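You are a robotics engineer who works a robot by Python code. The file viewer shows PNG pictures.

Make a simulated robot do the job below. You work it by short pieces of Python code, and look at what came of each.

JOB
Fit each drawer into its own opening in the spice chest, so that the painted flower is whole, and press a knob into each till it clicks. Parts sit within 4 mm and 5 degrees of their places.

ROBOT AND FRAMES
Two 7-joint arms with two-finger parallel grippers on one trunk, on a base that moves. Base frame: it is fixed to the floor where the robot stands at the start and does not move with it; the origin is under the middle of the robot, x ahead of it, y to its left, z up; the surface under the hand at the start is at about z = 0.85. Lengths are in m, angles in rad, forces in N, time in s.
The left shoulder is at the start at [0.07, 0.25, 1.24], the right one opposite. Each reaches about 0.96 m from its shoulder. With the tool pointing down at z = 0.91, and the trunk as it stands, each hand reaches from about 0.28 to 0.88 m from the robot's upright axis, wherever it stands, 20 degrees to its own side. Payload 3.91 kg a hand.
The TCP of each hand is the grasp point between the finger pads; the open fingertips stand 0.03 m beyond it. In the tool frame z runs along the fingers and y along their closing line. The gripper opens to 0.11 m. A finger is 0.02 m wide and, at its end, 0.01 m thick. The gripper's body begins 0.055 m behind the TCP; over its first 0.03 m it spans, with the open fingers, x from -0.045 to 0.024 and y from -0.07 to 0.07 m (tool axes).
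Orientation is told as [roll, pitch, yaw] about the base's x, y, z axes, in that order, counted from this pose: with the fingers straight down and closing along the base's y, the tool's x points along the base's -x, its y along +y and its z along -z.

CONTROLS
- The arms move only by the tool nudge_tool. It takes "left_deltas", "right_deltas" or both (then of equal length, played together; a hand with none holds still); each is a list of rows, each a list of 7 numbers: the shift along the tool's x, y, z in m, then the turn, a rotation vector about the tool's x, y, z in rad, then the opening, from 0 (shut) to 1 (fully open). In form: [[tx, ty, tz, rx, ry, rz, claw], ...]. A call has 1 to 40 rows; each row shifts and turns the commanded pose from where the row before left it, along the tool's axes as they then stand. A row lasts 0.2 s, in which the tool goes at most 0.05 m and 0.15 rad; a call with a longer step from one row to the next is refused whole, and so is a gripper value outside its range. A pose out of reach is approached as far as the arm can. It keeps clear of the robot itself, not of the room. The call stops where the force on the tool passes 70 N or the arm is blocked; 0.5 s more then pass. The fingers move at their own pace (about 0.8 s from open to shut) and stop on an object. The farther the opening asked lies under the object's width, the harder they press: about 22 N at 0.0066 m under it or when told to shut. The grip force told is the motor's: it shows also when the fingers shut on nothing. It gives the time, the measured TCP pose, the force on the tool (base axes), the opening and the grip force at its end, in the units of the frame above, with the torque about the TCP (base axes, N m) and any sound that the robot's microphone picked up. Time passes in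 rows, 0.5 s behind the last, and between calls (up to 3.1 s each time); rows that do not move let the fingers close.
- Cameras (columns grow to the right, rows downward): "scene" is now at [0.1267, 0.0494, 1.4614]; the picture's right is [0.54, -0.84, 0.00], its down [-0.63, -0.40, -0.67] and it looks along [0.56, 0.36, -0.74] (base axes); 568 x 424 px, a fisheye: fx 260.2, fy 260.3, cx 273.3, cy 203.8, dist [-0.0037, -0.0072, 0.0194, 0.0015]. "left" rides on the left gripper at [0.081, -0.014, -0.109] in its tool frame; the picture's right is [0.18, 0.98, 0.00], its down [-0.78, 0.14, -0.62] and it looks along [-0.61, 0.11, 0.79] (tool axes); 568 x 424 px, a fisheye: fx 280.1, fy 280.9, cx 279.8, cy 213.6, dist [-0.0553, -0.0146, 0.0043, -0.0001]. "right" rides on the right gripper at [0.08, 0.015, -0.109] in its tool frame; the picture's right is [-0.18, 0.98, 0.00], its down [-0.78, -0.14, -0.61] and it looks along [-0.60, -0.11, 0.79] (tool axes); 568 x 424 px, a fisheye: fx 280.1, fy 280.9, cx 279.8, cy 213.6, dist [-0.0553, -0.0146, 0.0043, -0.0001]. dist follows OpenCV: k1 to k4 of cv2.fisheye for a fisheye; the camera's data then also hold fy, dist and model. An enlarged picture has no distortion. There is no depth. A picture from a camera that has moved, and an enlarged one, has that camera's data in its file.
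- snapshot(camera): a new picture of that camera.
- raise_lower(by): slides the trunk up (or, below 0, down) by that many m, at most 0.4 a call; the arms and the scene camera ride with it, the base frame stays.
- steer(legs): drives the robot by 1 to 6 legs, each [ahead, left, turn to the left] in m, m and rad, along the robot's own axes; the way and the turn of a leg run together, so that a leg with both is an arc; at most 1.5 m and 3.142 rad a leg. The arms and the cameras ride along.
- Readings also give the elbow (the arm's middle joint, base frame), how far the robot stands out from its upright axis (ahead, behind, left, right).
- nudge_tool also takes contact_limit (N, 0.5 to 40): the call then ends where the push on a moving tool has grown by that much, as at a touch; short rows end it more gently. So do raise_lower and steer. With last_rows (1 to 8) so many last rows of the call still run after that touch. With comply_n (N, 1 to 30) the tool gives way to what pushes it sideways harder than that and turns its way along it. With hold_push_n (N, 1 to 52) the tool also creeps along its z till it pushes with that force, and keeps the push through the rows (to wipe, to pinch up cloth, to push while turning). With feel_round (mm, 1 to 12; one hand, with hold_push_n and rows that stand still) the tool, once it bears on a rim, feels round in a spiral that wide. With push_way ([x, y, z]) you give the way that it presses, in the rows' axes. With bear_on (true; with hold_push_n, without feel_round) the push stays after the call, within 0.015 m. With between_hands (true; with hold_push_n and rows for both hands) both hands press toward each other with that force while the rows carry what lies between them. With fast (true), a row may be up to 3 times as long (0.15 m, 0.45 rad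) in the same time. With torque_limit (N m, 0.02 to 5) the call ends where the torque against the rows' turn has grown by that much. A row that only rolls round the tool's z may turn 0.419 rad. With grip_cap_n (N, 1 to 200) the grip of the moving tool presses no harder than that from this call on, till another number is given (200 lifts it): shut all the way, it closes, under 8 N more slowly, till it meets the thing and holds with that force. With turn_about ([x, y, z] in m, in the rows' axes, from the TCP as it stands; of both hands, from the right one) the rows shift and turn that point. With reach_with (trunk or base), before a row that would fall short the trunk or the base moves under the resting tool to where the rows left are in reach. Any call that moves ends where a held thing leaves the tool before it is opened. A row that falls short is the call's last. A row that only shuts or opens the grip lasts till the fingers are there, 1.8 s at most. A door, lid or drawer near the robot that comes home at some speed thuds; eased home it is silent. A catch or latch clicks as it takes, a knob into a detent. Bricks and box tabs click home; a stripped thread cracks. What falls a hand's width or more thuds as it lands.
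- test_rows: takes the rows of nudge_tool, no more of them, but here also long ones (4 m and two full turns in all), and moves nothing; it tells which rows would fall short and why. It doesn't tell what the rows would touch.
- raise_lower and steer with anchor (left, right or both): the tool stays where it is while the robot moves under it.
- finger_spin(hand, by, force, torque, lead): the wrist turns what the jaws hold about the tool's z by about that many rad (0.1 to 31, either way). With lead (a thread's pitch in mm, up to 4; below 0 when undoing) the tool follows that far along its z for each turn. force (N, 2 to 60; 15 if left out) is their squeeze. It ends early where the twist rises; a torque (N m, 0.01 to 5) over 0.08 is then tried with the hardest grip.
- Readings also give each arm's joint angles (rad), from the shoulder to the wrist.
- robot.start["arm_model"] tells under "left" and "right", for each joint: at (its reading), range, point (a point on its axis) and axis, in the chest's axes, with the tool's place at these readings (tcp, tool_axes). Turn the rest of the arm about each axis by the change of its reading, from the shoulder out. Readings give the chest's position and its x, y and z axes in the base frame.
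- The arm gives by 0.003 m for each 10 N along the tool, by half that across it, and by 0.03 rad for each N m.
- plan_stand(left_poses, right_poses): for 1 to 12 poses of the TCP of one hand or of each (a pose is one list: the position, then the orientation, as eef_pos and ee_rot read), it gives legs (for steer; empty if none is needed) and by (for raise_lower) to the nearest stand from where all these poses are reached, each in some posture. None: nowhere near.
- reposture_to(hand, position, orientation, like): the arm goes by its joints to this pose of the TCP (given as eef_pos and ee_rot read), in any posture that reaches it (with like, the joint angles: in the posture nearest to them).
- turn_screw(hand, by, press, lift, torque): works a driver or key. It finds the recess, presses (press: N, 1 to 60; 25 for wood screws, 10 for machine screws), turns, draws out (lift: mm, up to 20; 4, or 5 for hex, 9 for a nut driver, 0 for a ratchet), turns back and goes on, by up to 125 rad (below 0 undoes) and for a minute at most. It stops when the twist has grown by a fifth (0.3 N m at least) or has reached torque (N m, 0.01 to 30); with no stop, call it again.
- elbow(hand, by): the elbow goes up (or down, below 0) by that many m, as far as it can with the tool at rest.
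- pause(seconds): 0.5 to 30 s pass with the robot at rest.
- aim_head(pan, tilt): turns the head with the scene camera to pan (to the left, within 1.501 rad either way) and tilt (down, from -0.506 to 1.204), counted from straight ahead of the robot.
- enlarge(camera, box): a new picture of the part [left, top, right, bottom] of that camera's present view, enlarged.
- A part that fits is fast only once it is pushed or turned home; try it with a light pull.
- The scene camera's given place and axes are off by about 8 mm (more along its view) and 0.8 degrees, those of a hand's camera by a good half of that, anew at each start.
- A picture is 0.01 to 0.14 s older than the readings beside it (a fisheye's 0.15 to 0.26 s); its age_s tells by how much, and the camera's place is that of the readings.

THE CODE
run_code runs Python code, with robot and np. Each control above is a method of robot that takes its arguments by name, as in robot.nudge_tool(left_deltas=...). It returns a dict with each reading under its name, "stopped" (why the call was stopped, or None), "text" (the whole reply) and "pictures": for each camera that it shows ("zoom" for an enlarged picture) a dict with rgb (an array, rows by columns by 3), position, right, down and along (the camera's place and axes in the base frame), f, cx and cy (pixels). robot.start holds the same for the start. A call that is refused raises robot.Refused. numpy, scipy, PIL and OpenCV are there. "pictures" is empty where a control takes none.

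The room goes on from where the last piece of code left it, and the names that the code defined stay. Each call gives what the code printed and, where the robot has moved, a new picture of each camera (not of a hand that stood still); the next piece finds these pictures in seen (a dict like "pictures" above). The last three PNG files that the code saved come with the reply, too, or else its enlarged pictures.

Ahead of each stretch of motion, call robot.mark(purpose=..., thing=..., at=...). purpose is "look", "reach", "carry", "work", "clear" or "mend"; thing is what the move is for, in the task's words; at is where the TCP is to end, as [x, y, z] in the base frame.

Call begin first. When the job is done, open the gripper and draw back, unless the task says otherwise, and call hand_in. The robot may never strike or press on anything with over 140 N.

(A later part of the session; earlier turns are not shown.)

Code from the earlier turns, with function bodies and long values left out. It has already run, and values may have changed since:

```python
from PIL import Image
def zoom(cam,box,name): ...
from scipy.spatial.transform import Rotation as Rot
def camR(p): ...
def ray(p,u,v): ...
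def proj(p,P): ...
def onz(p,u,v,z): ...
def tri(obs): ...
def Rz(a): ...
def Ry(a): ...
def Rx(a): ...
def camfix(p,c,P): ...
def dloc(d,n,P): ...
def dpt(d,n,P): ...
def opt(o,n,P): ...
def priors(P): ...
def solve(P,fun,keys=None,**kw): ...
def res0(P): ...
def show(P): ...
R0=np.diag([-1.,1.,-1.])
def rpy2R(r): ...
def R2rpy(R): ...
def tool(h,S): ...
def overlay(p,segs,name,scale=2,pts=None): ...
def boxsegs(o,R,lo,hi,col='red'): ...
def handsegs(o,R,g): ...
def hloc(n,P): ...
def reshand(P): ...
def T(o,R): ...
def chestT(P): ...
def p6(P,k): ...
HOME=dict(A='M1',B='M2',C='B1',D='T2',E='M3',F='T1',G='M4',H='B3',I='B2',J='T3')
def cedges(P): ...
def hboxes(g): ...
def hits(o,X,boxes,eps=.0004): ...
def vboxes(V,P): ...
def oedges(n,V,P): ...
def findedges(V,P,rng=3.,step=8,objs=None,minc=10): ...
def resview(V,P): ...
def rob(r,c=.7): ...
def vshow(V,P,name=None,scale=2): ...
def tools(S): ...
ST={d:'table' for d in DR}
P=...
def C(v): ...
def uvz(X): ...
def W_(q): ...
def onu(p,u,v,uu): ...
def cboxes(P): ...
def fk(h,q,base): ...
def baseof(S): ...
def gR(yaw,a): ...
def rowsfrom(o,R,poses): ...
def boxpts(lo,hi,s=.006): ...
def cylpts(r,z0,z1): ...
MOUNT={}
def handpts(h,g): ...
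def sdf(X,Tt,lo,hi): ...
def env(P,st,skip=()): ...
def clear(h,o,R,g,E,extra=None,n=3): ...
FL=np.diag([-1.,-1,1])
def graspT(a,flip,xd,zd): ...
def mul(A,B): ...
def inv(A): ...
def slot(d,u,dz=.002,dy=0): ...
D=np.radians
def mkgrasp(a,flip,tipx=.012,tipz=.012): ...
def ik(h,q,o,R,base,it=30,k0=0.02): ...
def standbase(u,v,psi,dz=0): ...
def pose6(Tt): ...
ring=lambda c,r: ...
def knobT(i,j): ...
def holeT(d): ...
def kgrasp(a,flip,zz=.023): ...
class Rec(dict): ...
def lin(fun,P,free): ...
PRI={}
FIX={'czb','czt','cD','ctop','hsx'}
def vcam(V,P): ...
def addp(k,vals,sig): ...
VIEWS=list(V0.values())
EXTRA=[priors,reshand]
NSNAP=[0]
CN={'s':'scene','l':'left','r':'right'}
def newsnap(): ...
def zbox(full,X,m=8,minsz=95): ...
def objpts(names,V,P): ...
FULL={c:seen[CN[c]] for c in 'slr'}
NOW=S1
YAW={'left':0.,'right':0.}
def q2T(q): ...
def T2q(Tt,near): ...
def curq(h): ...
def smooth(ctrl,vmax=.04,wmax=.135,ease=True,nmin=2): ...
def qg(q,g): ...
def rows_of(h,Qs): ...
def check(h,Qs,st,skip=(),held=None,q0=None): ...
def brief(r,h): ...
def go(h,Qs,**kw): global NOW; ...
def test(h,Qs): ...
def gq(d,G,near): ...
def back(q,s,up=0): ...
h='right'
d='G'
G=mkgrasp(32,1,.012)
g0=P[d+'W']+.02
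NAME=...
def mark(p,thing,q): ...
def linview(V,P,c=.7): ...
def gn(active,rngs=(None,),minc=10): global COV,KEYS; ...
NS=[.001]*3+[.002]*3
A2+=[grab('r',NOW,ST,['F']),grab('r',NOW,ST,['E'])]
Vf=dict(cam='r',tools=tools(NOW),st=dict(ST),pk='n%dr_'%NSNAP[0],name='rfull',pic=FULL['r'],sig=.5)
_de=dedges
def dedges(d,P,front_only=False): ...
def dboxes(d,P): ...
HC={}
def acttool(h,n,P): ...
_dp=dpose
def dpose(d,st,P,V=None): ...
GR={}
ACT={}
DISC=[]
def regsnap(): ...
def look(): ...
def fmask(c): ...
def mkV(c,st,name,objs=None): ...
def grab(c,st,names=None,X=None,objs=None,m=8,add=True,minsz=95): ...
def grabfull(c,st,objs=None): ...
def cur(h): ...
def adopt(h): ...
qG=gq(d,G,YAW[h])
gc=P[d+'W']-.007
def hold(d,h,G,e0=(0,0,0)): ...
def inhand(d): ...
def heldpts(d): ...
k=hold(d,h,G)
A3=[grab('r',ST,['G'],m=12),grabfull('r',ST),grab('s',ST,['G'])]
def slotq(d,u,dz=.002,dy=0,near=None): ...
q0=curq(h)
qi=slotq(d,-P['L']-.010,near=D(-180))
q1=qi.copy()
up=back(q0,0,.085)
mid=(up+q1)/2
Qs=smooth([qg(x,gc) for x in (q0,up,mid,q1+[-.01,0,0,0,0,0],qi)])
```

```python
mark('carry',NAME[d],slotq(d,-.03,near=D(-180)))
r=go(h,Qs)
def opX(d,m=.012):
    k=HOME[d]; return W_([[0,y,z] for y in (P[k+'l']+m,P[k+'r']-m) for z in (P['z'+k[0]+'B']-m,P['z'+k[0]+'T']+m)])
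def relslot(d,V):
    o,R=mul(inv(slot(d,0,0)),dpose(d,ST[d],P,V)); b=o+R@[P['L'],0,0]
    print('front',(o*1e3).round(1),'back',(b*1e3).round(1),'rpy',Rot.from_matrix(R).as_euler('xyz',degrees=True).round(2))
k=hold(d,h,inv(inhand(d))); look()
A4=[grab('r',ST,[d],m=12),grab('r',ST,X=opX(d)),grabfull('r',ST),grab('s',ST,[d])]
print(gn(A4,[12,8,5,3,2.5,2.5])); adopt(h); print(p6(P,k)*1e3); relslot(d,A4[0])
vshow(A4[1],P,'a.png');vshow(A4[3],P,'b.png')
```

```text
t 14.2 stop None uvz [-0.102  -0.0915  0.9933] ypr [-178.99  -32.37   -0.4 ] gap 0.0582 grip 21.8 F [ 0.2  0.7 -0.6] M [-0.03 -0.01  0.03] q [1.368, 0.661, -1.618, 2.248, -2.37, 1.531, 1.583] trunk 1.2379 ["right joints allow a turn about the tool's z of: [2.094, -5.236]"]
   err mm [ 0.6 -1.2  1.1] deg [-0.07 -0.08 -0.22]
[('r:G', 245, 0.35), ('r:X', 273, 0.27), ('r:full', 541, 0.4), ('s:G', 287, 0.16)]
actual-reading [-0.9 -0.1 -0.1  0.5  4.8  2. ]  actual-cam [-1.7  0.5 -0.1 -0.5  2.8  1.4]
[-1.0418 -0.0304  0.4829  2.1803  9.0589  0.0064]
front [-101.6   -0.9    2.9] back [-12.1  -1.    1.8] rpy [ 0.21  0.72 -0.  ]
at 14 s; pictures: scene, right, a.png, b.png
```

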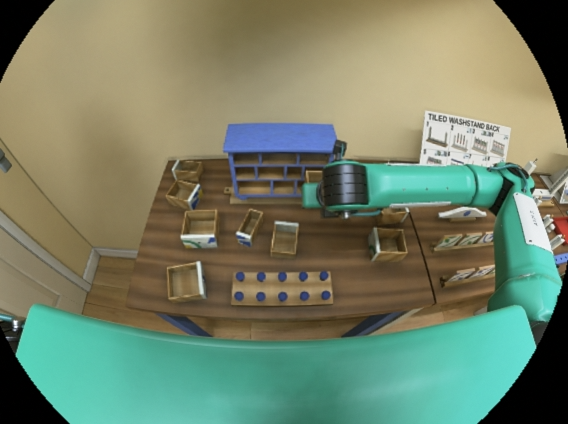

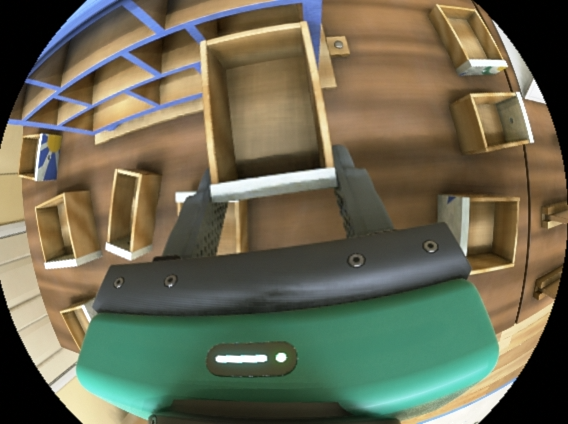

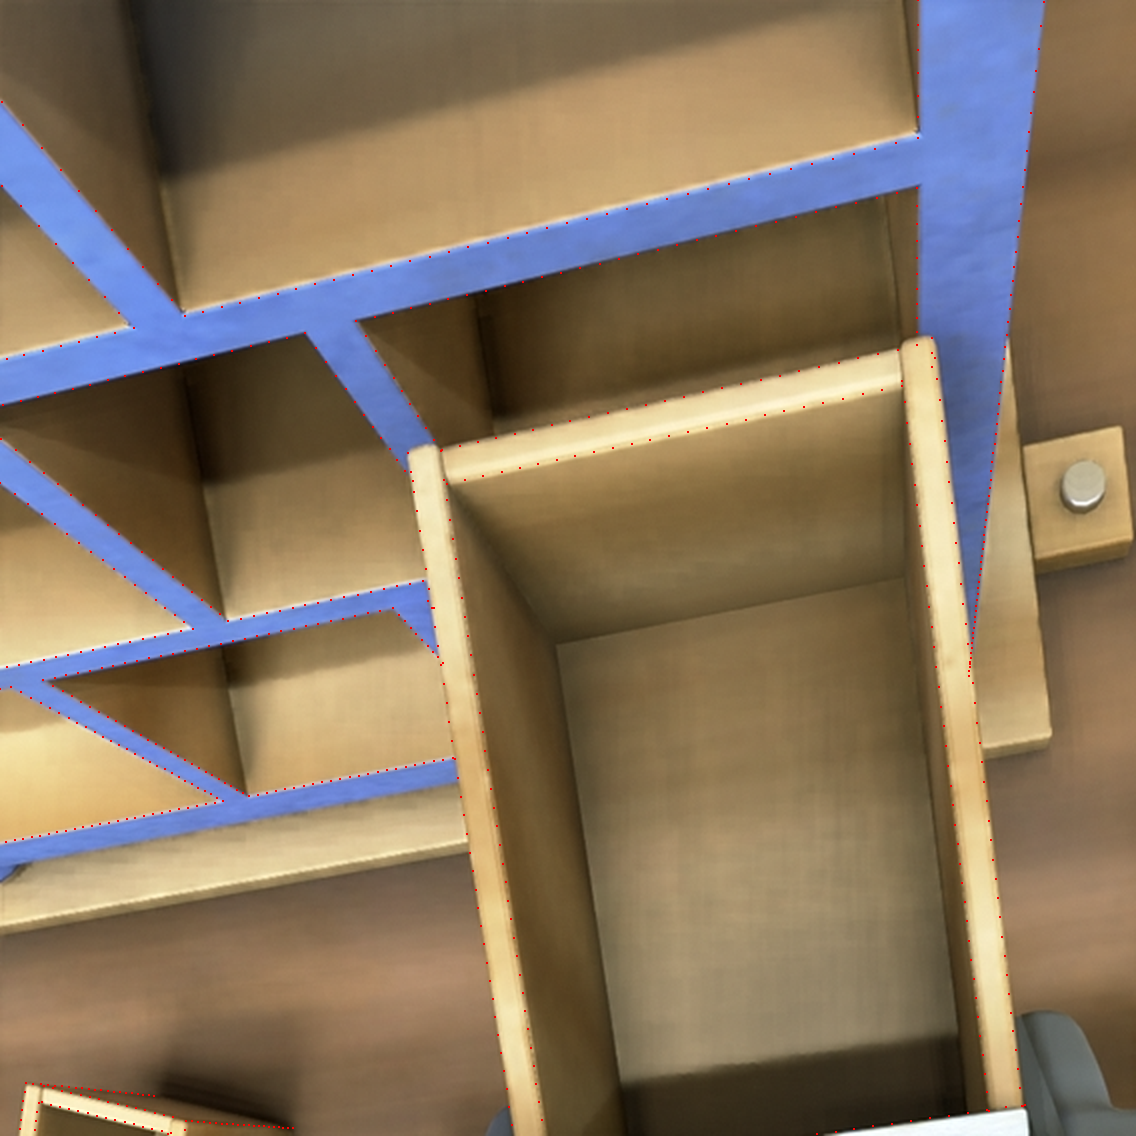

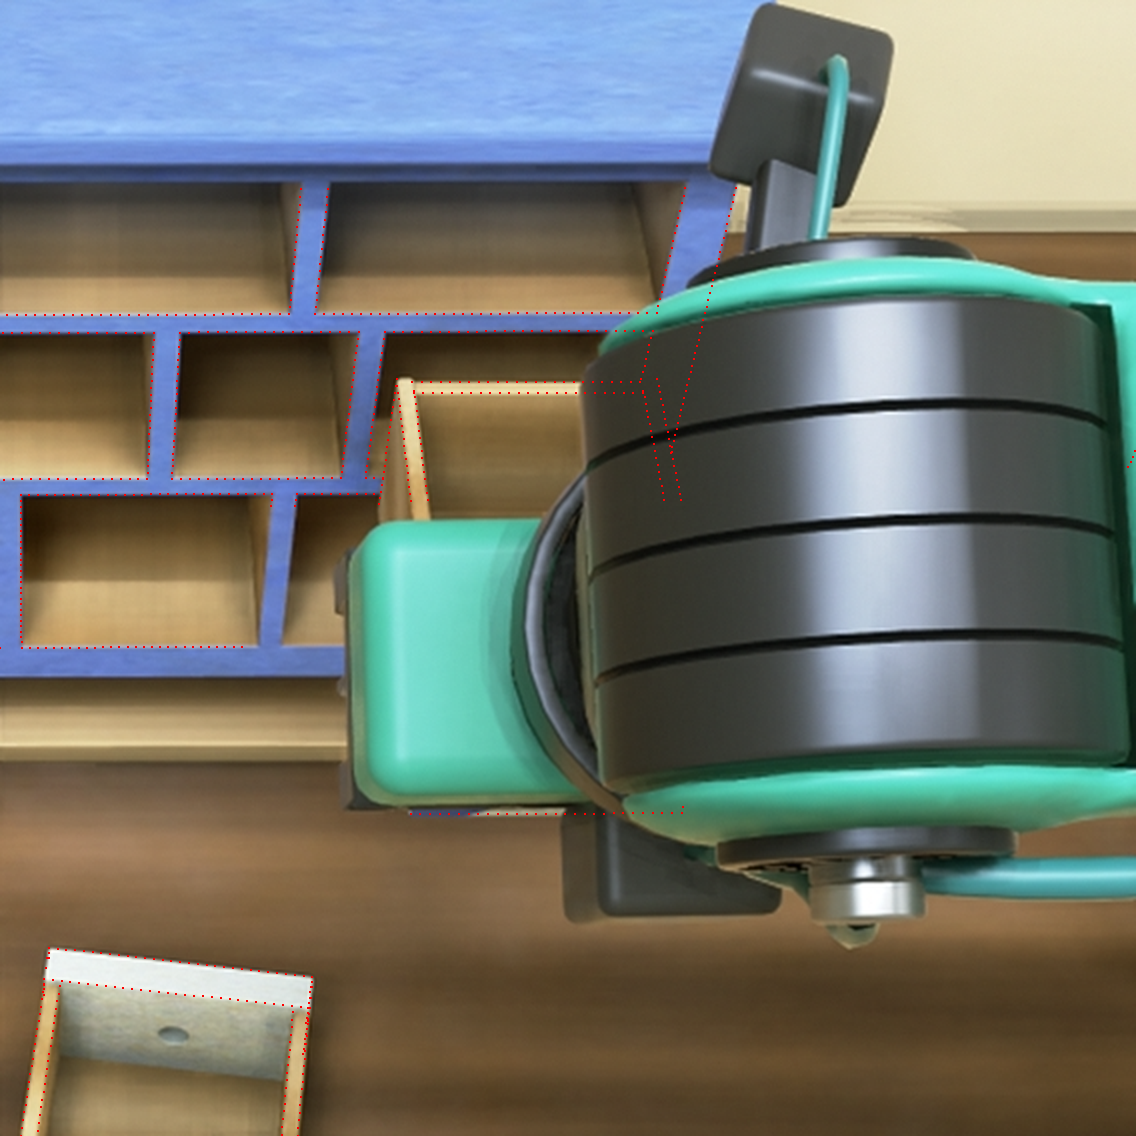

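```python
L=P['L']; near=YAW[h]
Qs=[qg(slotq(d,-L+x,.0025,near=near),gc) for x in (-.008,-.004,0,.004,.008)]
r=go(h,Qs,contact_limit=5)
k=hold(d,h,inv(inhand(d))); look()
A5=[grab('r',ST,[d],m=12),grab('r',ST,X=opX(d)),grabfull('r',ST)]
print(gn(A5,[10,6,3,2.5,2.5])); adopt(h); print(p6(P,k)*1e3); relslot(d,A5[0])
vshow(A5[1],P,'a.png',1)
```

```text
t 15.7 stop None uvz [-0.083  -0.0895  0.9927] ypr [-178.95  -33.17   -0.34] gap 0.0582 grip 22.1 F [-0.3 -0.2 -0.9] M [0.03 0.01 0.  ] q [1.368, 0.653, -1.613, 2.197, -2.381, 1.504, 1.552] trunk 1.2379 ["right joints allow a turn about the tool's z of: [2.094, -5.236]"]
   err mm [ 0.9  0.7 -0. ] deg [-0.12 -0.36 -0.33]
[('r:G', 223, 0.41), ('r:X', 230, 0.34), ('r:full', 517, 0.6)]
actual-reading [-0.5 -0.8  0.8  1.8  1.   0.8]  actual-cam [-2.2  0.1  0.2  0.2  4.6  3. ]
[  0.1963   0.1156  -0.2667   3.0938 -10.1327  -0.8044]
front [-81.    0.2   2.8] back [8.5 0.3 4.2] rpy [ 0.42 -0.88  0.07]
at 16 s; pictures: scene, right, a.png
```

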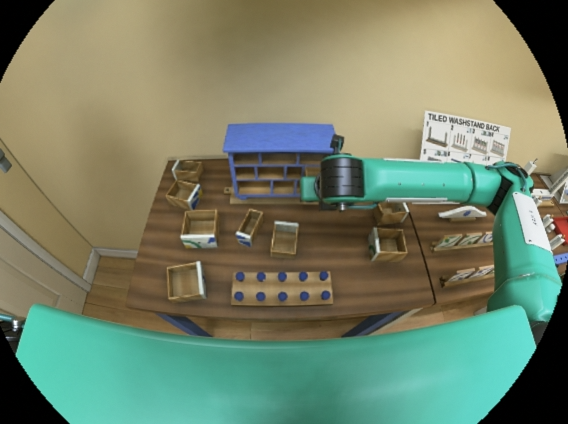

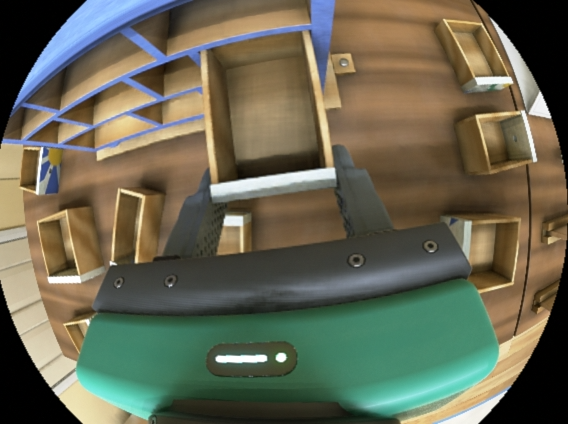

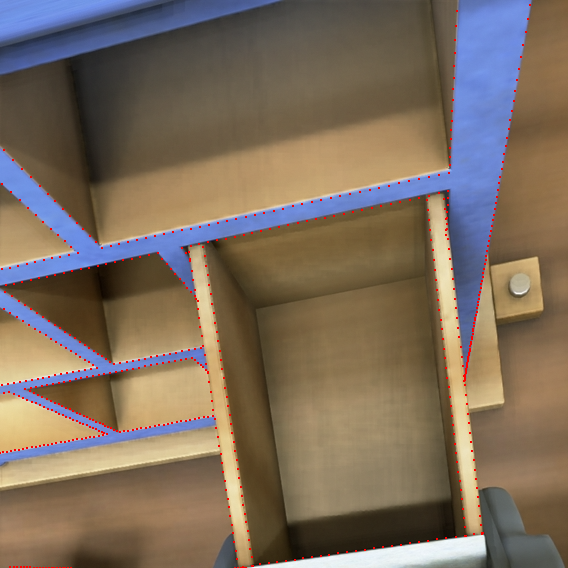

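```python
P[k+'4']*=.5
tipx=(inv(inhand(d))[0]+inv(inhand(d))[1]@[.01,0,.03])[0]; print('lead',tipx)
ue=-tipx-.005
Qs=smooth([qg(curq(h),gc),qg(slotq(d,-.062,.0015,near=near),gc),qg(slotq(d,ue,.0008,near=near),gc)],.005,ease=False)
r=go(h,Qs,contact_limit=8)
```

```text
lead 0.022053159805369493
t 18.2 stop None uvz [-0.0288 -0.0889  0.9912] ypr [-178.61  -32.54    0.34] gap 0.0582 grip 21.8 F [-1.2 -0.3  2.1] M [ 0.06 -0.02 -0.01] q [1.389, 0.625, -1.6, 2.037, -2.332, 1.428, 1.442] trunk 1.238 ["right joints allow a turn about the tool's z of: [2.269, -5.061]"]
   err mm [ 0.7  1.4 -0.3] deg [ 0.06 -0.03  0.16]
at 18 s; pictures: scene, right
```

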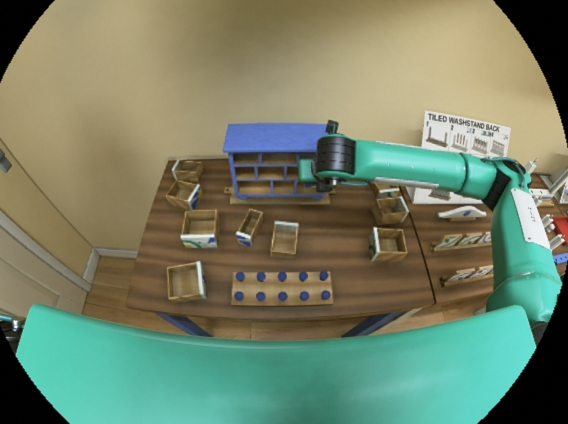

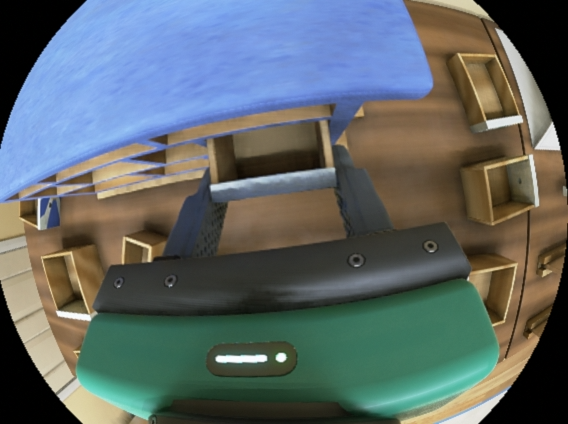

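```python
def pushq(d,u,a,flip,near,zf=.42):
    R=Ry(-D(a))@R0@(FL if flip else np.eye(3)); c=R@[.0095 if flip else -.0095,0,.03]
    return T2q(mul(slot(d,u,P[d+'H']*zf),(-c,R)),near)
def seat(d,x=0.):
    for kk,v,s in (('cx',x,.01),('cy',0,.001),('cz',0,.0003)): P[d+kk]=v; PRI[d+kk]=(v,s)
    ST[d]=('chest',)
a=33; go_=P[d+'W']+.013; g2=max(.006,P[d+'W']-.038)
seat(d,ue); q0=curq(h); qb=pushq(d,ue-.006,a,1,near)
Qs=[qg(q0,go_)]+smooth([qg(q0,go_),qg(qb,go_)],.02,ease=False)+[qg(qb,g2)]
print(check(h,Qs,ST))
mark('work',NAME[d],pushq(d,0,a,1,near))
r=go(h,Qs)
Qs=smooth([qg(curq(h),g2),qg(pushq(d,-.001,a,1,near),g2)],.005,ease=False); print(check(h,Qs,ST,[d]))
r=go(h,Qs,contact_limit=8)
look(); seat(d,-.001); A6=[grab('r',ST,X=opX(d)),grabfull('r',ST)]
print(gn(A6,[8,5,3,2.5])); adopt(h); print(P[d+'cx'],P[d+'cy'],P[d+'cz']); vshow(A6[0],P,'a.png')
```

```text
[(3.4, 'fing', 'chest', 0), (5.4, 'fing', 'G', 1)]
t 20.3 stop None uvz [-0.0569 -0.0904  0.9902] ypr [-180.1   -32.89   -0.11] gap 0.0206 grip 0.1 F [1.  1.1 0. ] M [0.02 0.   0.  ] q [1.374, 0.637, -1.599, 2.119, -2.358, 1.484, 1.517] trunk 1.238 ["right joints allow a turn about the tool's z of: [2.094, -5.061]"]
   err mm [ 0.5 -0.5 -1.8] deg [-0.1   0.11 -0.11]
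[(0.6, 'fing', 'chest', 6)]
t 22.1 stop None uvz [-0.0251 -0.0887  0.9929] ypr [-179.99  -33.      0.  ] gap 0.0206 grip 0.1 F [ 1.2 -0.1  0.6] M [-0.04 -0.02 -0.03] q [1.382, 0.62, -1.597, 2.032, -2.346, 1.436, 1.463] trunk 1.2424 ["right joints allow a turn about the tool's z of: [2.094, -5.061]"]
   err mm [0.3 1.2 0.9] deg [ 0.01 -0.    0.  ]
[('r:X', 109, 0.76), ('r:full', 266, 1.01)]
actual-reading [-0.9 -3.  -0.5 -2.   1.2 -2.5]  actual-cam [-0.9 -1.5 -0.9 -3.   4.9 -3.1]
-0.0011845542847463576 -0.0009572386560135047 7.392409625893197e-05
at 22 s; pictures: scene, right, a.png
```

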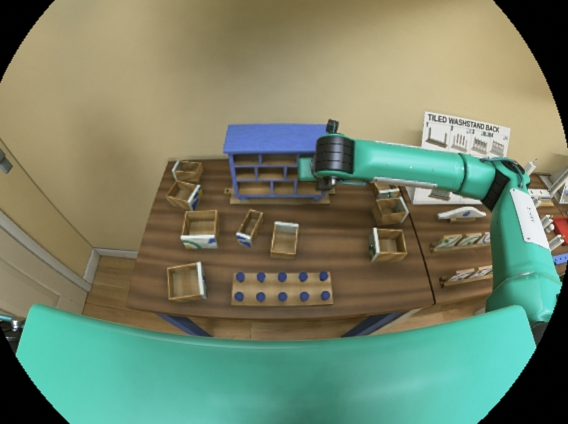

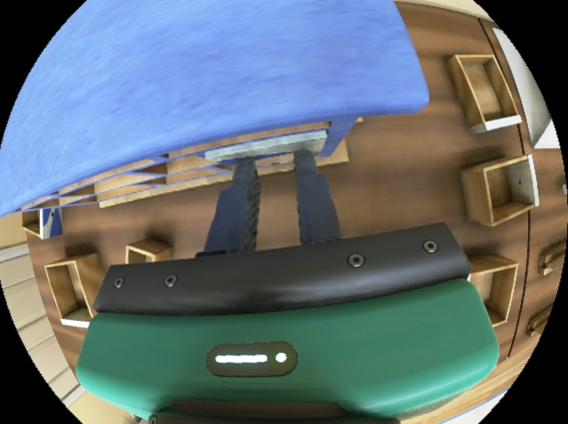

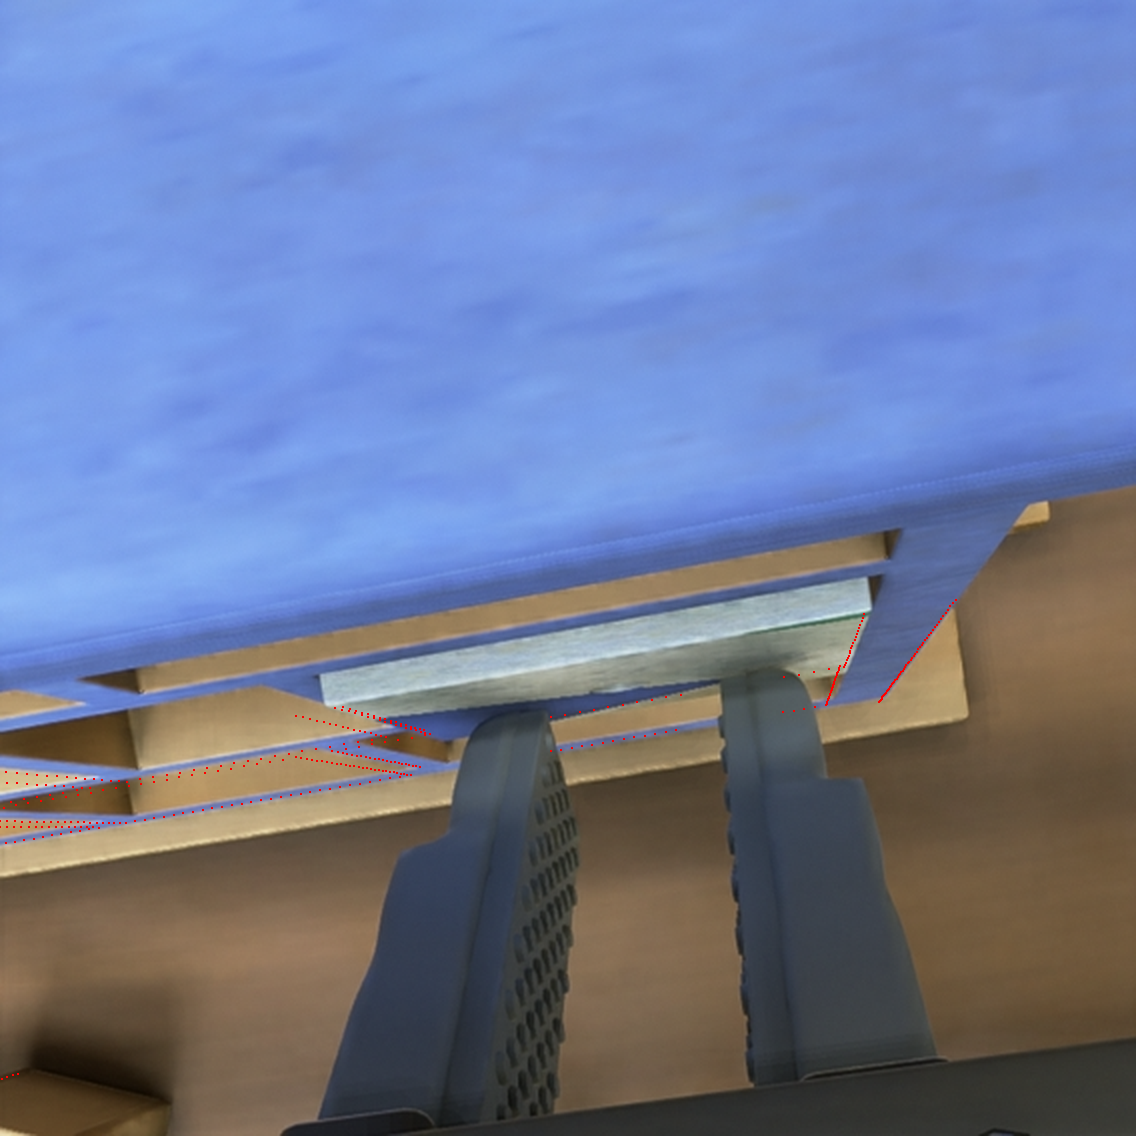

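```python
for V in A6: VIEWS.remove(V) if False else None
VIEWS[:]=[V for V in VIEWS if not any(V is x for x in A6)]; gn([],[None]); ACT.clear()
q0=curq(h); Qs=[qg(q0+[x,0,0,0,0,0],g2) for x in np.arange(1,6)*.0015]
r=go(h,Qs,contact_limit=6)
look(); V=grab('r',ST,X=opX(d),add=False); Image.fromarray(V['pic']['rgb']).resize((1136,1136),Image.LANCZOS).save('a.png')
```

```text
t 23.5 stop stopped in row 4 (right hand): the force on the tool changed by as much as was asked; the commanded pose now lies on the row's line, as far along as the tool got uvz [-0.0245 -0.0903  0.9944] ypr [-179.87  -32.89    0.06] gap 0.0206 grip 0.0 F [-1.  -0.8  0.7] M [0.01 0.03 0.03] q [1.384, 0.618, -1.593, 2.025, -2.337, 1.436, 1.456] trunk 1.2424 ["right joints allow a turn about the tool's z of: [2.094, -5.061]", "stopped in row 4 (right hand): the force on the tool changed by as much as was asked; the commanded pose now lies on the row's line, as far along as the tool got"]
   err mm [-7.  -1.5  1.5] deg [0.11 0.11 0.06]
at 23 s; pictures: scene, a.png
```

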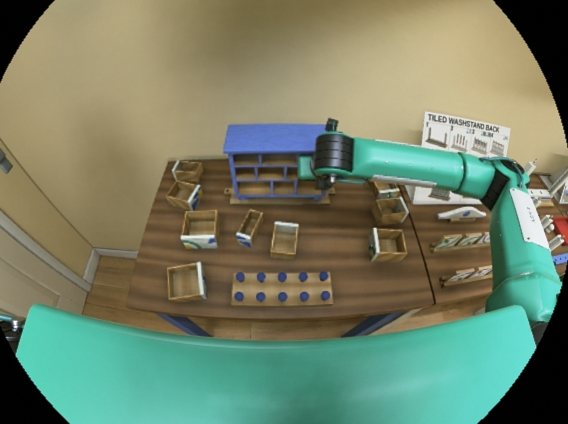

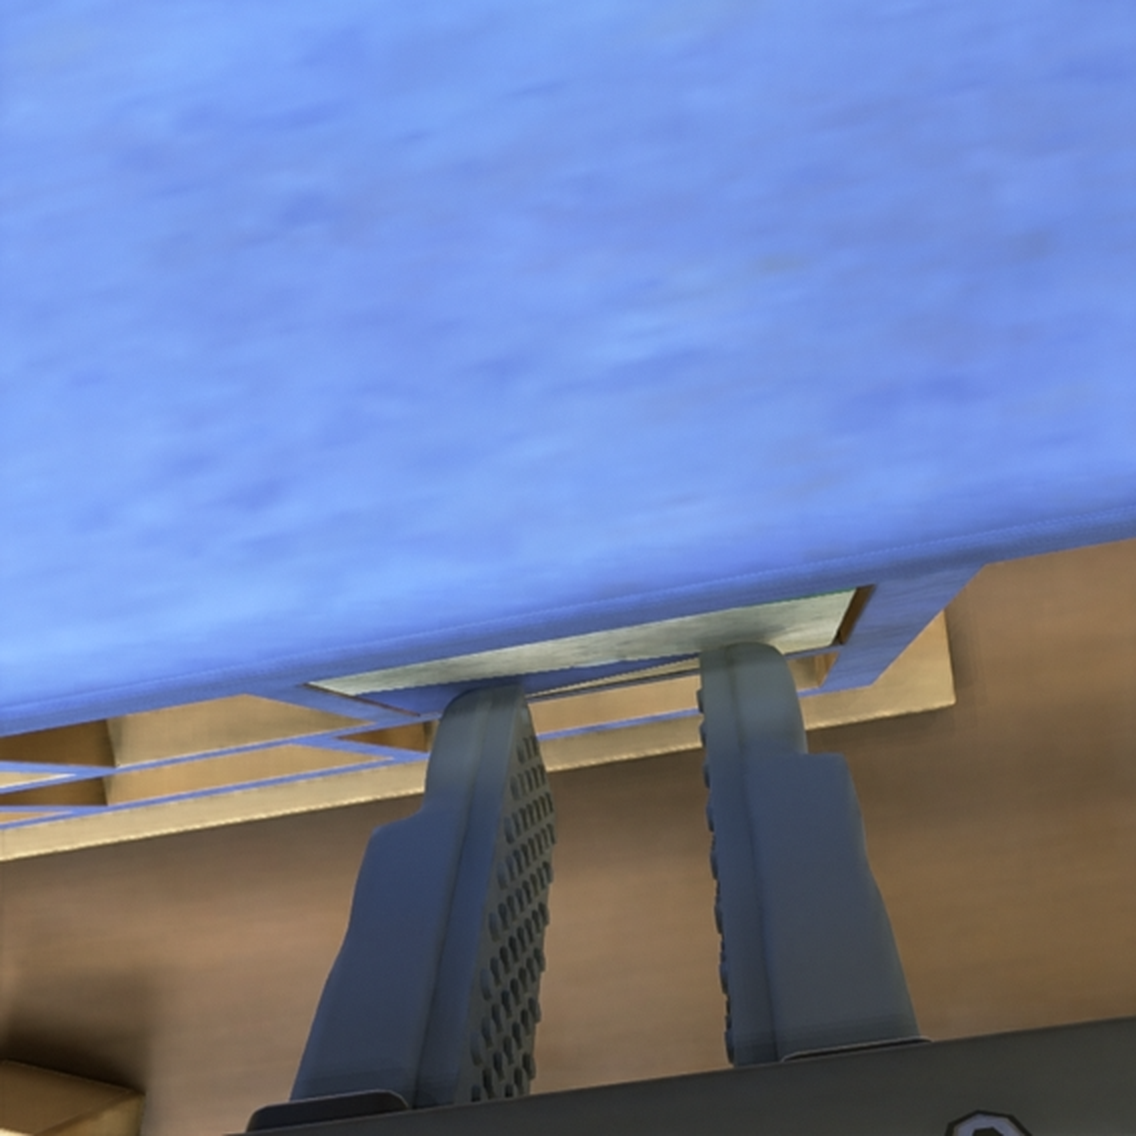

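```python
seat('G',0.)
def cboxes(P): return [([0,-P['cW'],P['czb']],[P['cD'],P['cW'],1.055]),([-.008,-.14,1.054],[.102,.14,1.065])]
def env(P,st,skip=(),_env=env if '_env0' not in globals() else _env0):
    E=_env(P,st,()); E['top']=(chestT(P),[-.010,-.141,1.053],[.103,.141,1.066]); return {k:v for k,v in E.items() if k not in skip}
JOB={}
def plan_reach(d,h,a,flip,tipx,yawH,vias=(),gm=.02,lift=.06,g_start=None):
    G=mkgrasp(a,flip,tipx); g0=min(.11,P[d+'W']+gm); qG=gq(d,G,D(yawH)); pre=back(qG,0,lift); q0=curq(h); gs=NOW[h+'_finger_gap']
    ctrl=[qg(q0,gs)]
    for v in vias:
        f=v[3]; ctrl.append(np.r_[v[:3],q0[3:]+(pre[3:]-q0[3:])*f,gs+(g0-gs)*min(1,2*f)])
    ctrl.append(qg(pre,g0)); Qs=smooth(ctrl)
    JOB.update(d=d,h=h,a=a,flip=flip,G=G,g0=g0,qG=qG,Qs=Qs,gc=P[d+'W']-.007)
    print(len(Qs),'rows',check(h,Qs[1:],ST,q0=Qs[0])); print(' grasp',clear(h,*q2T(qG),g0,env(P,ST,[d,'table'])))
    print(test(h,Qs+[qg(qG,g0)]))
def do_reach():
    d,h=JOB['d'],JOB['h']; mark('reach',NAME[d],JOB['qG']); go(h,JOB['Qs']); look()
    A=[grab(h[0],ST,[d],m=14),grabfull(h[0],ST)]; print(gn(A,[14,9,5,3,2.5])); adopt(h); return A
def do_grasp():
    d,h,G,g0,gc=[JOB[k] for k in ('d','h','G','g0','gc')]
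    qG=gq(d,G,YAW[h]); Qs=smooth([qg(curq(h),g0),qg(back(qG,0,.03),g0),qg(qG,g0)],.02); c=check(h,Qs,ST,['table']); print(c); assert c[0][0]>2
    go(h,Qs+[qg(qG,gc),qg(qG,gc)]); return after_grasp()
def after_grasp():
    d,h,G=[JOB[k] for k in ('d','h','G')]
    k=hold(d,h,G); look(); A=[grab(h[0],ST,[d],m=14),grabfull(h[0],ST)]; st=ST[d]; V=A[0]
    def flat(Q,d=d,st=st,V=V):
        o,R=dpose(d,st,Q,V); return [(o[2]-Q['zt'])/.0003,R[2,0]/.003,R[2,1]/.005]
    EXTRA.append(flat); print(gn(A,[14,9,5,3,2.5])); adopt(h); print('in hand',(p6(P,k)*1e3).round(1)); return A
plan_reach('J','right',30,1,.012,-171,[(-.075,-.09,.995,0),(-.08,-.33,1.0,.6)]); print(np.array(JOB['Qs'])[:,:3])
```

```text
10 rows [(25.8, 'fing', 'chest', 0), (30.4, 'fing', 'easel', 8), (31.1, 'fing', 'I', 7), (42.7, 'fing', 'G', 1)]
 grasp [(9.5, 'fing', 'I'), (9.6, 'motor', 'I'), (20.1, 'body', 'I')]
every row is in reach
[[-0.04   -0.0935  0.9947]
 [-0.0613 -0.1164  0.9954]
 [-0.0727 -0.1543  0.9963]
 [-0.0769 -0.1939  0.9972]
 [-0.077  -0.2337  0.9974]
 [-0.0703 -0.2727  0.9941]
 [-0.0533 -0.3073  0.9852]
 [-0.0259 -0.3316  0.9704]
 [ 0.0004 -0.3423  0.9561]
 [ 0.0141 -0.3452  0.9486]]
at 23 s; pictures: scene
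```

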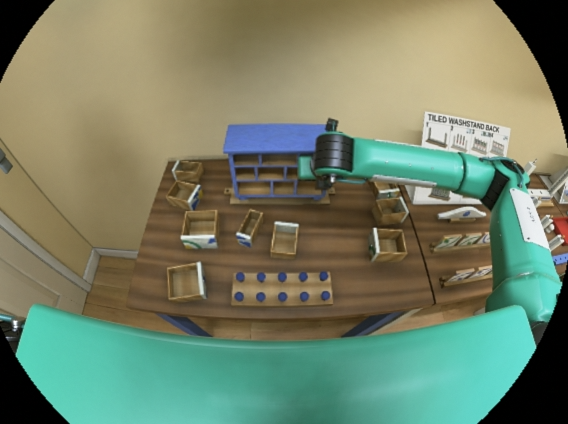

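```python
A=do_reach(); vshow(A[1],P,'a.png')
```

```text
t 26.0 stop None uvz [ 0.0149 -0.3452  0.9472] ypr [-171.45  -30.31    0.17] gap 0.0939 grip 0.0 F [0.1 0.3 0. ] M [0.01 0.03 0.  ] q [1.344, 1.131, -1.632, 1.861, -2.108, 0.925, 0.75] trunk 1.2427 ["right joints allow a turn about the tool's z of: [2.269, -4.014]"]
   err mm [ 0.7  0.  -1.4] deg [-0.1  -0.31  0.17]
[('r:J', 126, 0.46), ('r:full', 148, 0.39)]
actual-reading [ 0.3 -0.7  0.7 -0.4  0.3 -1.8]  actual-cam [-0.5  0.1  0.3  0.4  1.5 -2.8]
at 26 s; pictures: scene, right, a.png
```

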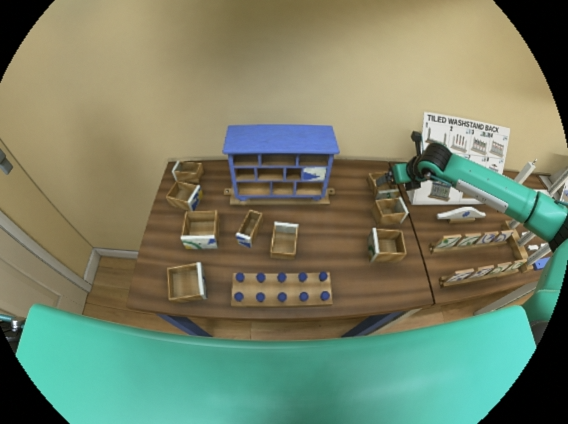

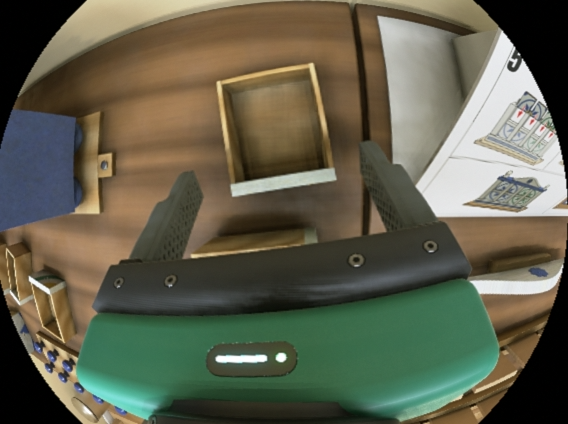

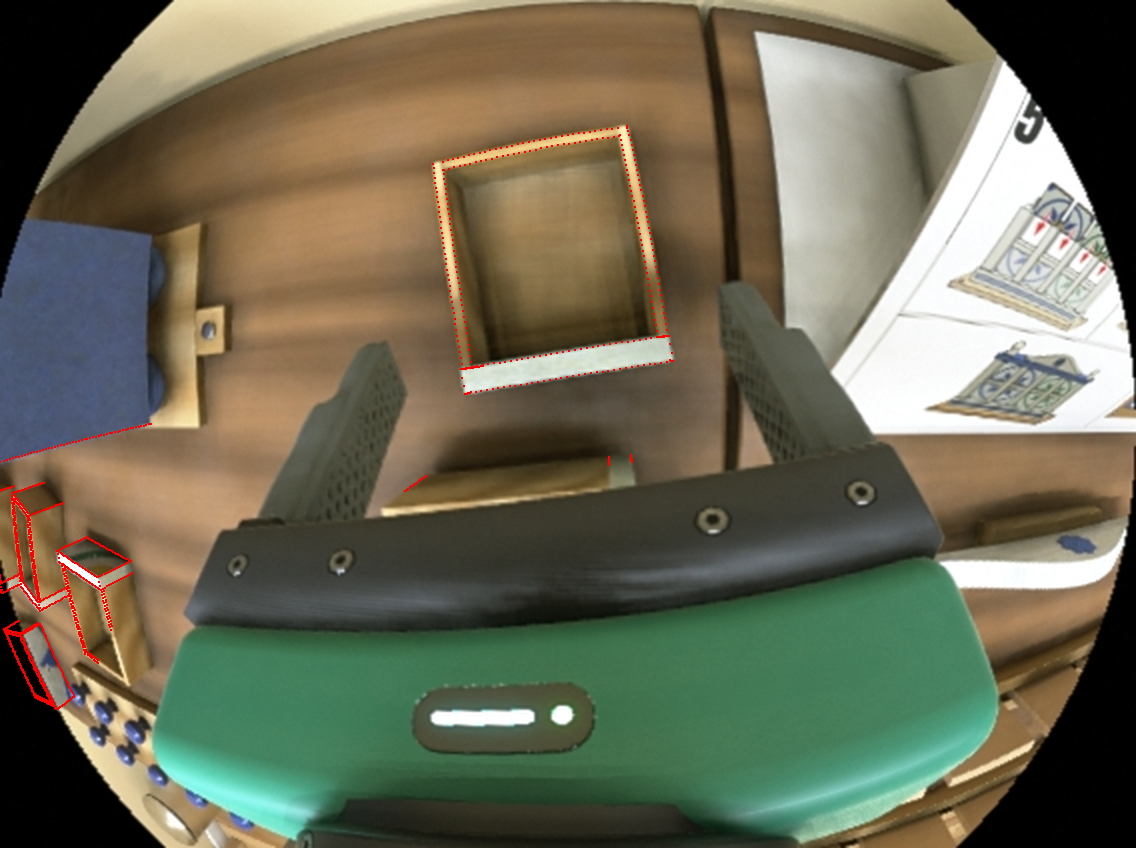

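```python
def plan_carry(yawH,vias,rise=.085,lead=.03):
    d,h,gc=JOB['d'],JOB['h'],JOB['gc']; q0=curq(h); qi=slotq(d,-P['L']-.010,.0022,near=D(yawH)); q1=qi.copy(); q1[0]-=lead
    ctrl=[q0,back(q0,0,rise)]+[np.r_[v[:3],q0[3:]+(qi[3:]-q0[3:])*v[3]] for v in vias]+[q1,qi]
    Qs=smooth([qg(x,gc) for x in ctrl]); JOB.update(Qs=Qs,near=D(yawH))
    print(len(Qs),'rows',check(h,Qs,ST,['table'],heldpts(d))); print(test(h,Qs+[qg(slotq(d,0,near=D(yawH)),gc)]))
def do_carry():
    d,h=JOB['d'],JOB['h']; mark('carry',NAME[d],slotq(d,-.027,near=JOB['near'])); go(h,JOB['Qs']); return align()
def align():
    d,h=JOB['d'],JOB['h']; look(); c=h[0]
    A=[grab(c,ST,[d],m=12),grab(c,ST,X=opX(d)),grabfull(c,ST)]
    print(gn(A,[14,9,5,3,2.5,2.5])); adopt(h); print('in hand',(p6(P,ST[d][2])*1e3).round(1)); relslot(d,A[0]); return A
A=do_grasp(); vshow(A[0],P,'a.png',1)
plan_carry(-180,[(-.13,-.27,1.04,.7)])
```

```text
[(9.4, 'fing', 'I', 4), (9.8, 'fing', 'J', 2)]
t 28.5 stop None uvz [ 0.0137 -0.3437  0.8889] ypr [-171.51  -29.79    0.11] gap 0.0739 grip 21.9 F [ 0.4 -0.5 -1. ] M [-0.03 -0.01 -0.03] q [1.243, 1.089, -1.646, 1.798, -2.194, 0.846, 0.791] trunk 1.2427 ["right joints allow a turn about the tool's z of: [2.443, -4.189]"]
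   err mm [-0.3  1.5  0.3] deg [-0.2   0.21  0.11]
[('r:J', 113, 0.46), ('r:full', 117, 0.22)]
actual-reading [-0.1 -0.8 -0.1  1.1  0.7  1.3]  actual-cam [-0.4  0.1  0.2  0.5 -1.5 -0.1]
in hand [ 0.7  0.3 -0.1  2.  -2.4 -9.7]
13 rows [(9.0, 'held', 'top', 12), (13.0, 'fing', 'I', 0), (24.6, 'held', 'I', 2)]
every row is in reach
at 29 s; pictures: scene, right, a.png
```

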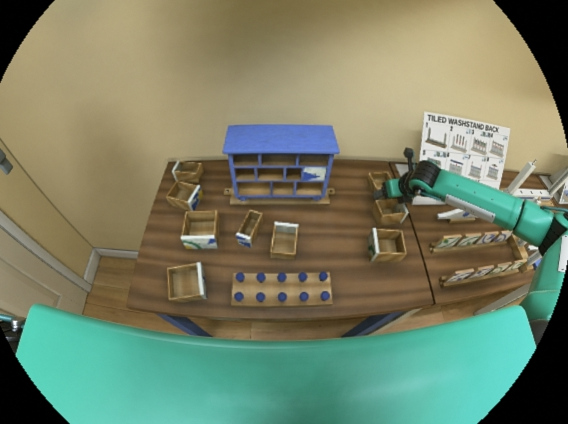

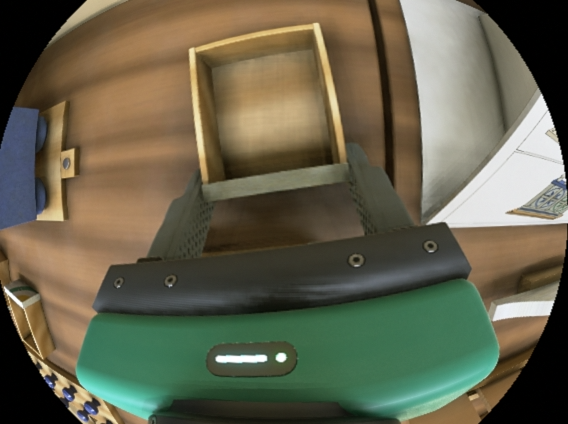

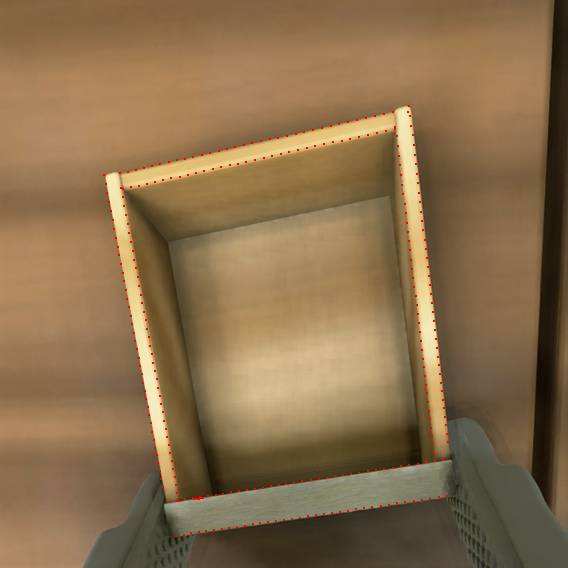

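```python
A=do_carry(); vshow(A[1],P,'a.png')
```

```text
t 31.6 stop None uvz [-0.1054 -0.0823  1.0472] ypr [-179.08  -30.19    0.06] gap 0.0739 grip 21.2 F [ 0.1 -0.  -0.3] M [ 0.03  0.04 -0.02] q [1.482, 0.63, -1.56, 2.251, -2.183, 1.593, 1.583] trunk 1.2388 ["right joints allow a turn about the tool's z of: [1.745, -5.061]"]
   err mm [-2.3 -0.1  0.6] deg [ 0.3  -0.33 -0.07]
[('r:J', 289, 0.27), ('r:X', 301, 0.21), ('r:full', 436, 0.28)]
actual-reading [-0.9  0.1  0.4  1.3  1.7  2.9]  actual-cam [-1.8  0.5  0.3  1.4  3.1  4.8]
in hand [ 0.6  0.3 -0.4  1.8 -1.2 -9.5]
front [-102.8   -0.     3.2] back [-13.4   0.5   3.4] rpy [-0.09 -0.16  0.34]
at 32 s; pictures: scene, right, a.png
```

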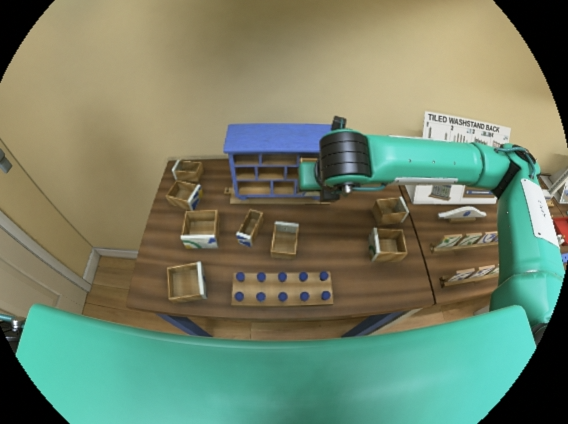

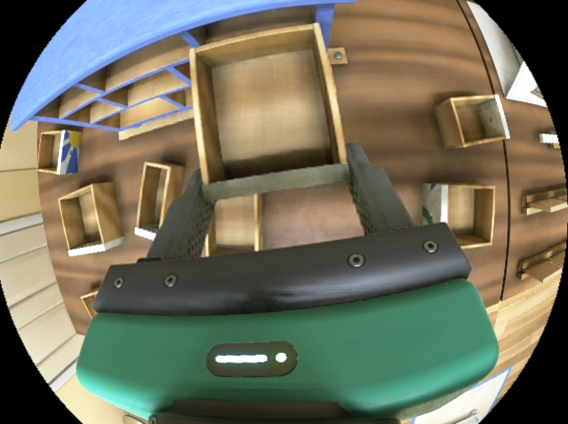

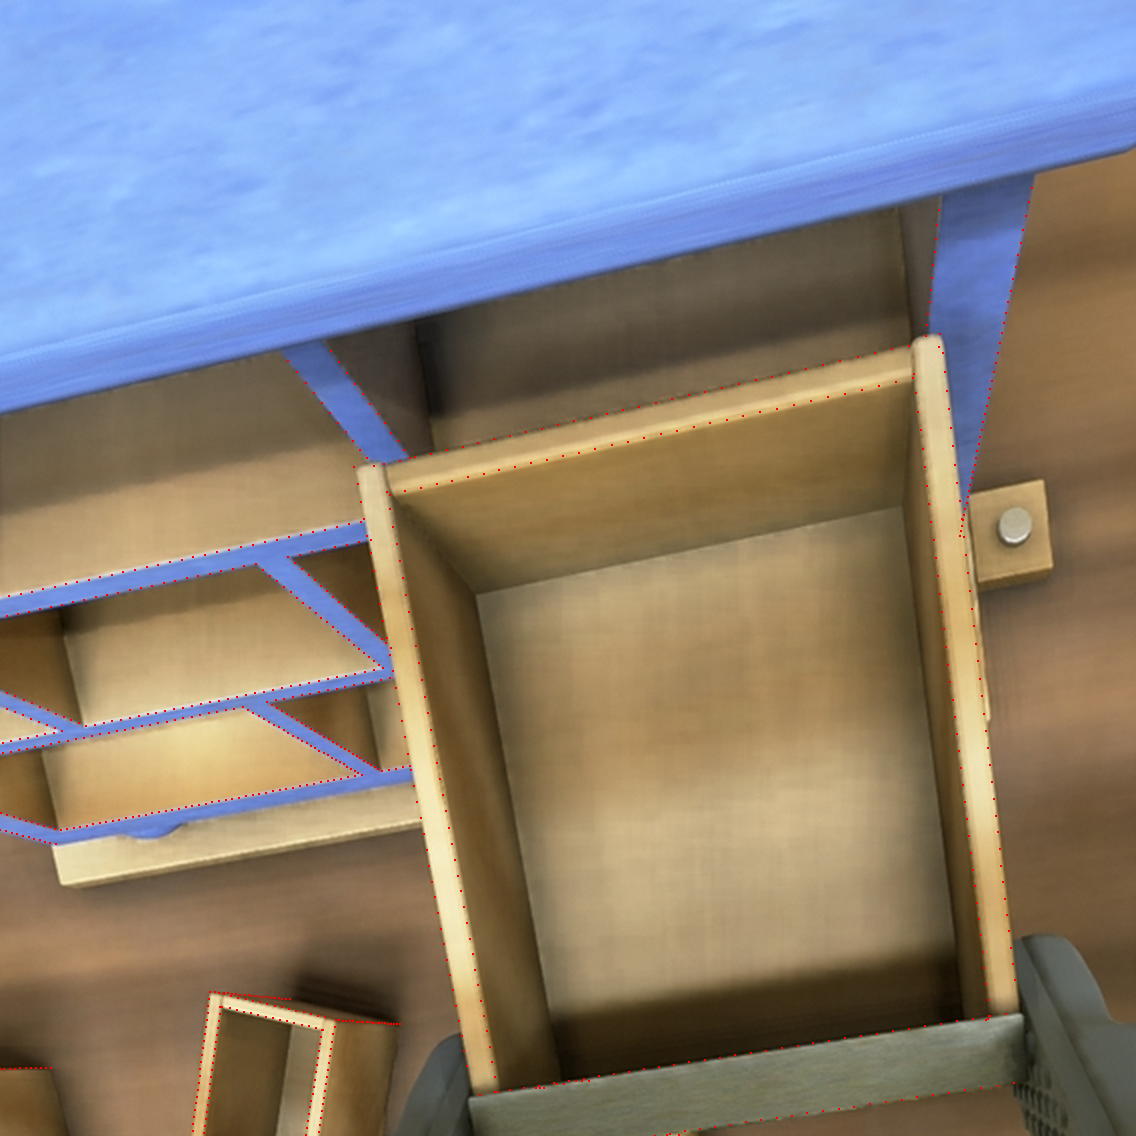

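```python
def do_insert(margin=.006,lim=7,ue=None):
    d,h,gc,near=[JOB[k] for k in ('d','h','gc','near')]; L=P['L']; Gi=inv(inhand(d))
    if ue is None: ue=-(Gi[0]+Gi[1]@[.01 if JOB['flip'] else -.01,0,.03])[0]-margin
    JOB['ue']=ue; u0=(uvz(mul(cur(h),inhand(d))[0]))[0]
    us=np.linspace(u0,ue,int(np.ceil((ue-u0)/.0048))+1)[1:]
    Qs=[qg(slotq(d,u,np.interp(u,[-L+.01,ue],[.0024,.0008]),near=near),gc) for u in us]
    c=check(h,Qs[-2:],ST,q0=Qs[-3]); print('ue',ue,c); assert c[0][0]>1.5
    return go(h,Qs,contact_limit=lim)
def do_push(a=None,over=.004):
    d,h,near,flip,ue=[JOB[k] for k in ('d','h','near','flip','ue')]; a=a or JOB['a']
    go_=min(.11,P[d+'W']+.013); g2=max(.006,P[d+'W']-.038)
    seat(d,ue); q0=curq(h); qb=pushq(d,ue-.005,a,flip,near)
    Qs=[qg(q0,go_)]+smooth([qg(q0,go_),qg(qb,go_)],.02,ease=False)+[qg(qb,g2)]
    c=check(h,Qs,ST); print(c)
    c2=clear(h,*q2T(pushq(d,0,a,flip,near)),g2,env(P,ST,[d]),n=4); print(c2)
    assert all(x[0]>4 for x in c2 if x[1:]!=('fing','chest'))
    mark('work',NAME[d],pushq(d,0,a,flip,near)); go(h,Qs)
    q1=curq(h); qe=pushq(d,over,a,flip,near); n1=int(np.ceil((qe[0]-.008-q1[0])/.0048))
    fs=np.r_[np.linspace(0,1-.008/(qe[0]-q1[0]),n1+1)[1:],1-np.array([.006,.004,.002,0])/(qe[0]-q1[0])]
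    r=go(h,[qg(q1+(qe-q1)*f,g2) for f in fs],contact_limit=6); seat(d,0.)
    look(); V=grab(h[0],ST,X=opX(d),add=False); Image.fromarray(V['pic']['rgb']).save('a.png'); return r
r=do_insert()
```

```text
ue -0.026096142909762636 [(5.6, 'fing', 'chest', 1)]
t 35.3 stop None uvz [-0.0291 -0.0808  1.0454] ypr [-179.48  -30.31    0.23] gap 0.0739 grip 21.8 F [-1.7  0.3  3. ] M [ 0.02 -0.05  0.02] q [1.485, 0.604, -1.555, 2.033, -2.173, 1.492, 1.429] trunk 1.239 ["right joints allow a turn about the tool's z of: [2.094, -4.887]"]
   err mm [0.5 1.4 0.1] deg [-0.08 -0.38  0.11]
at 35 s; pictures: scene, right
```

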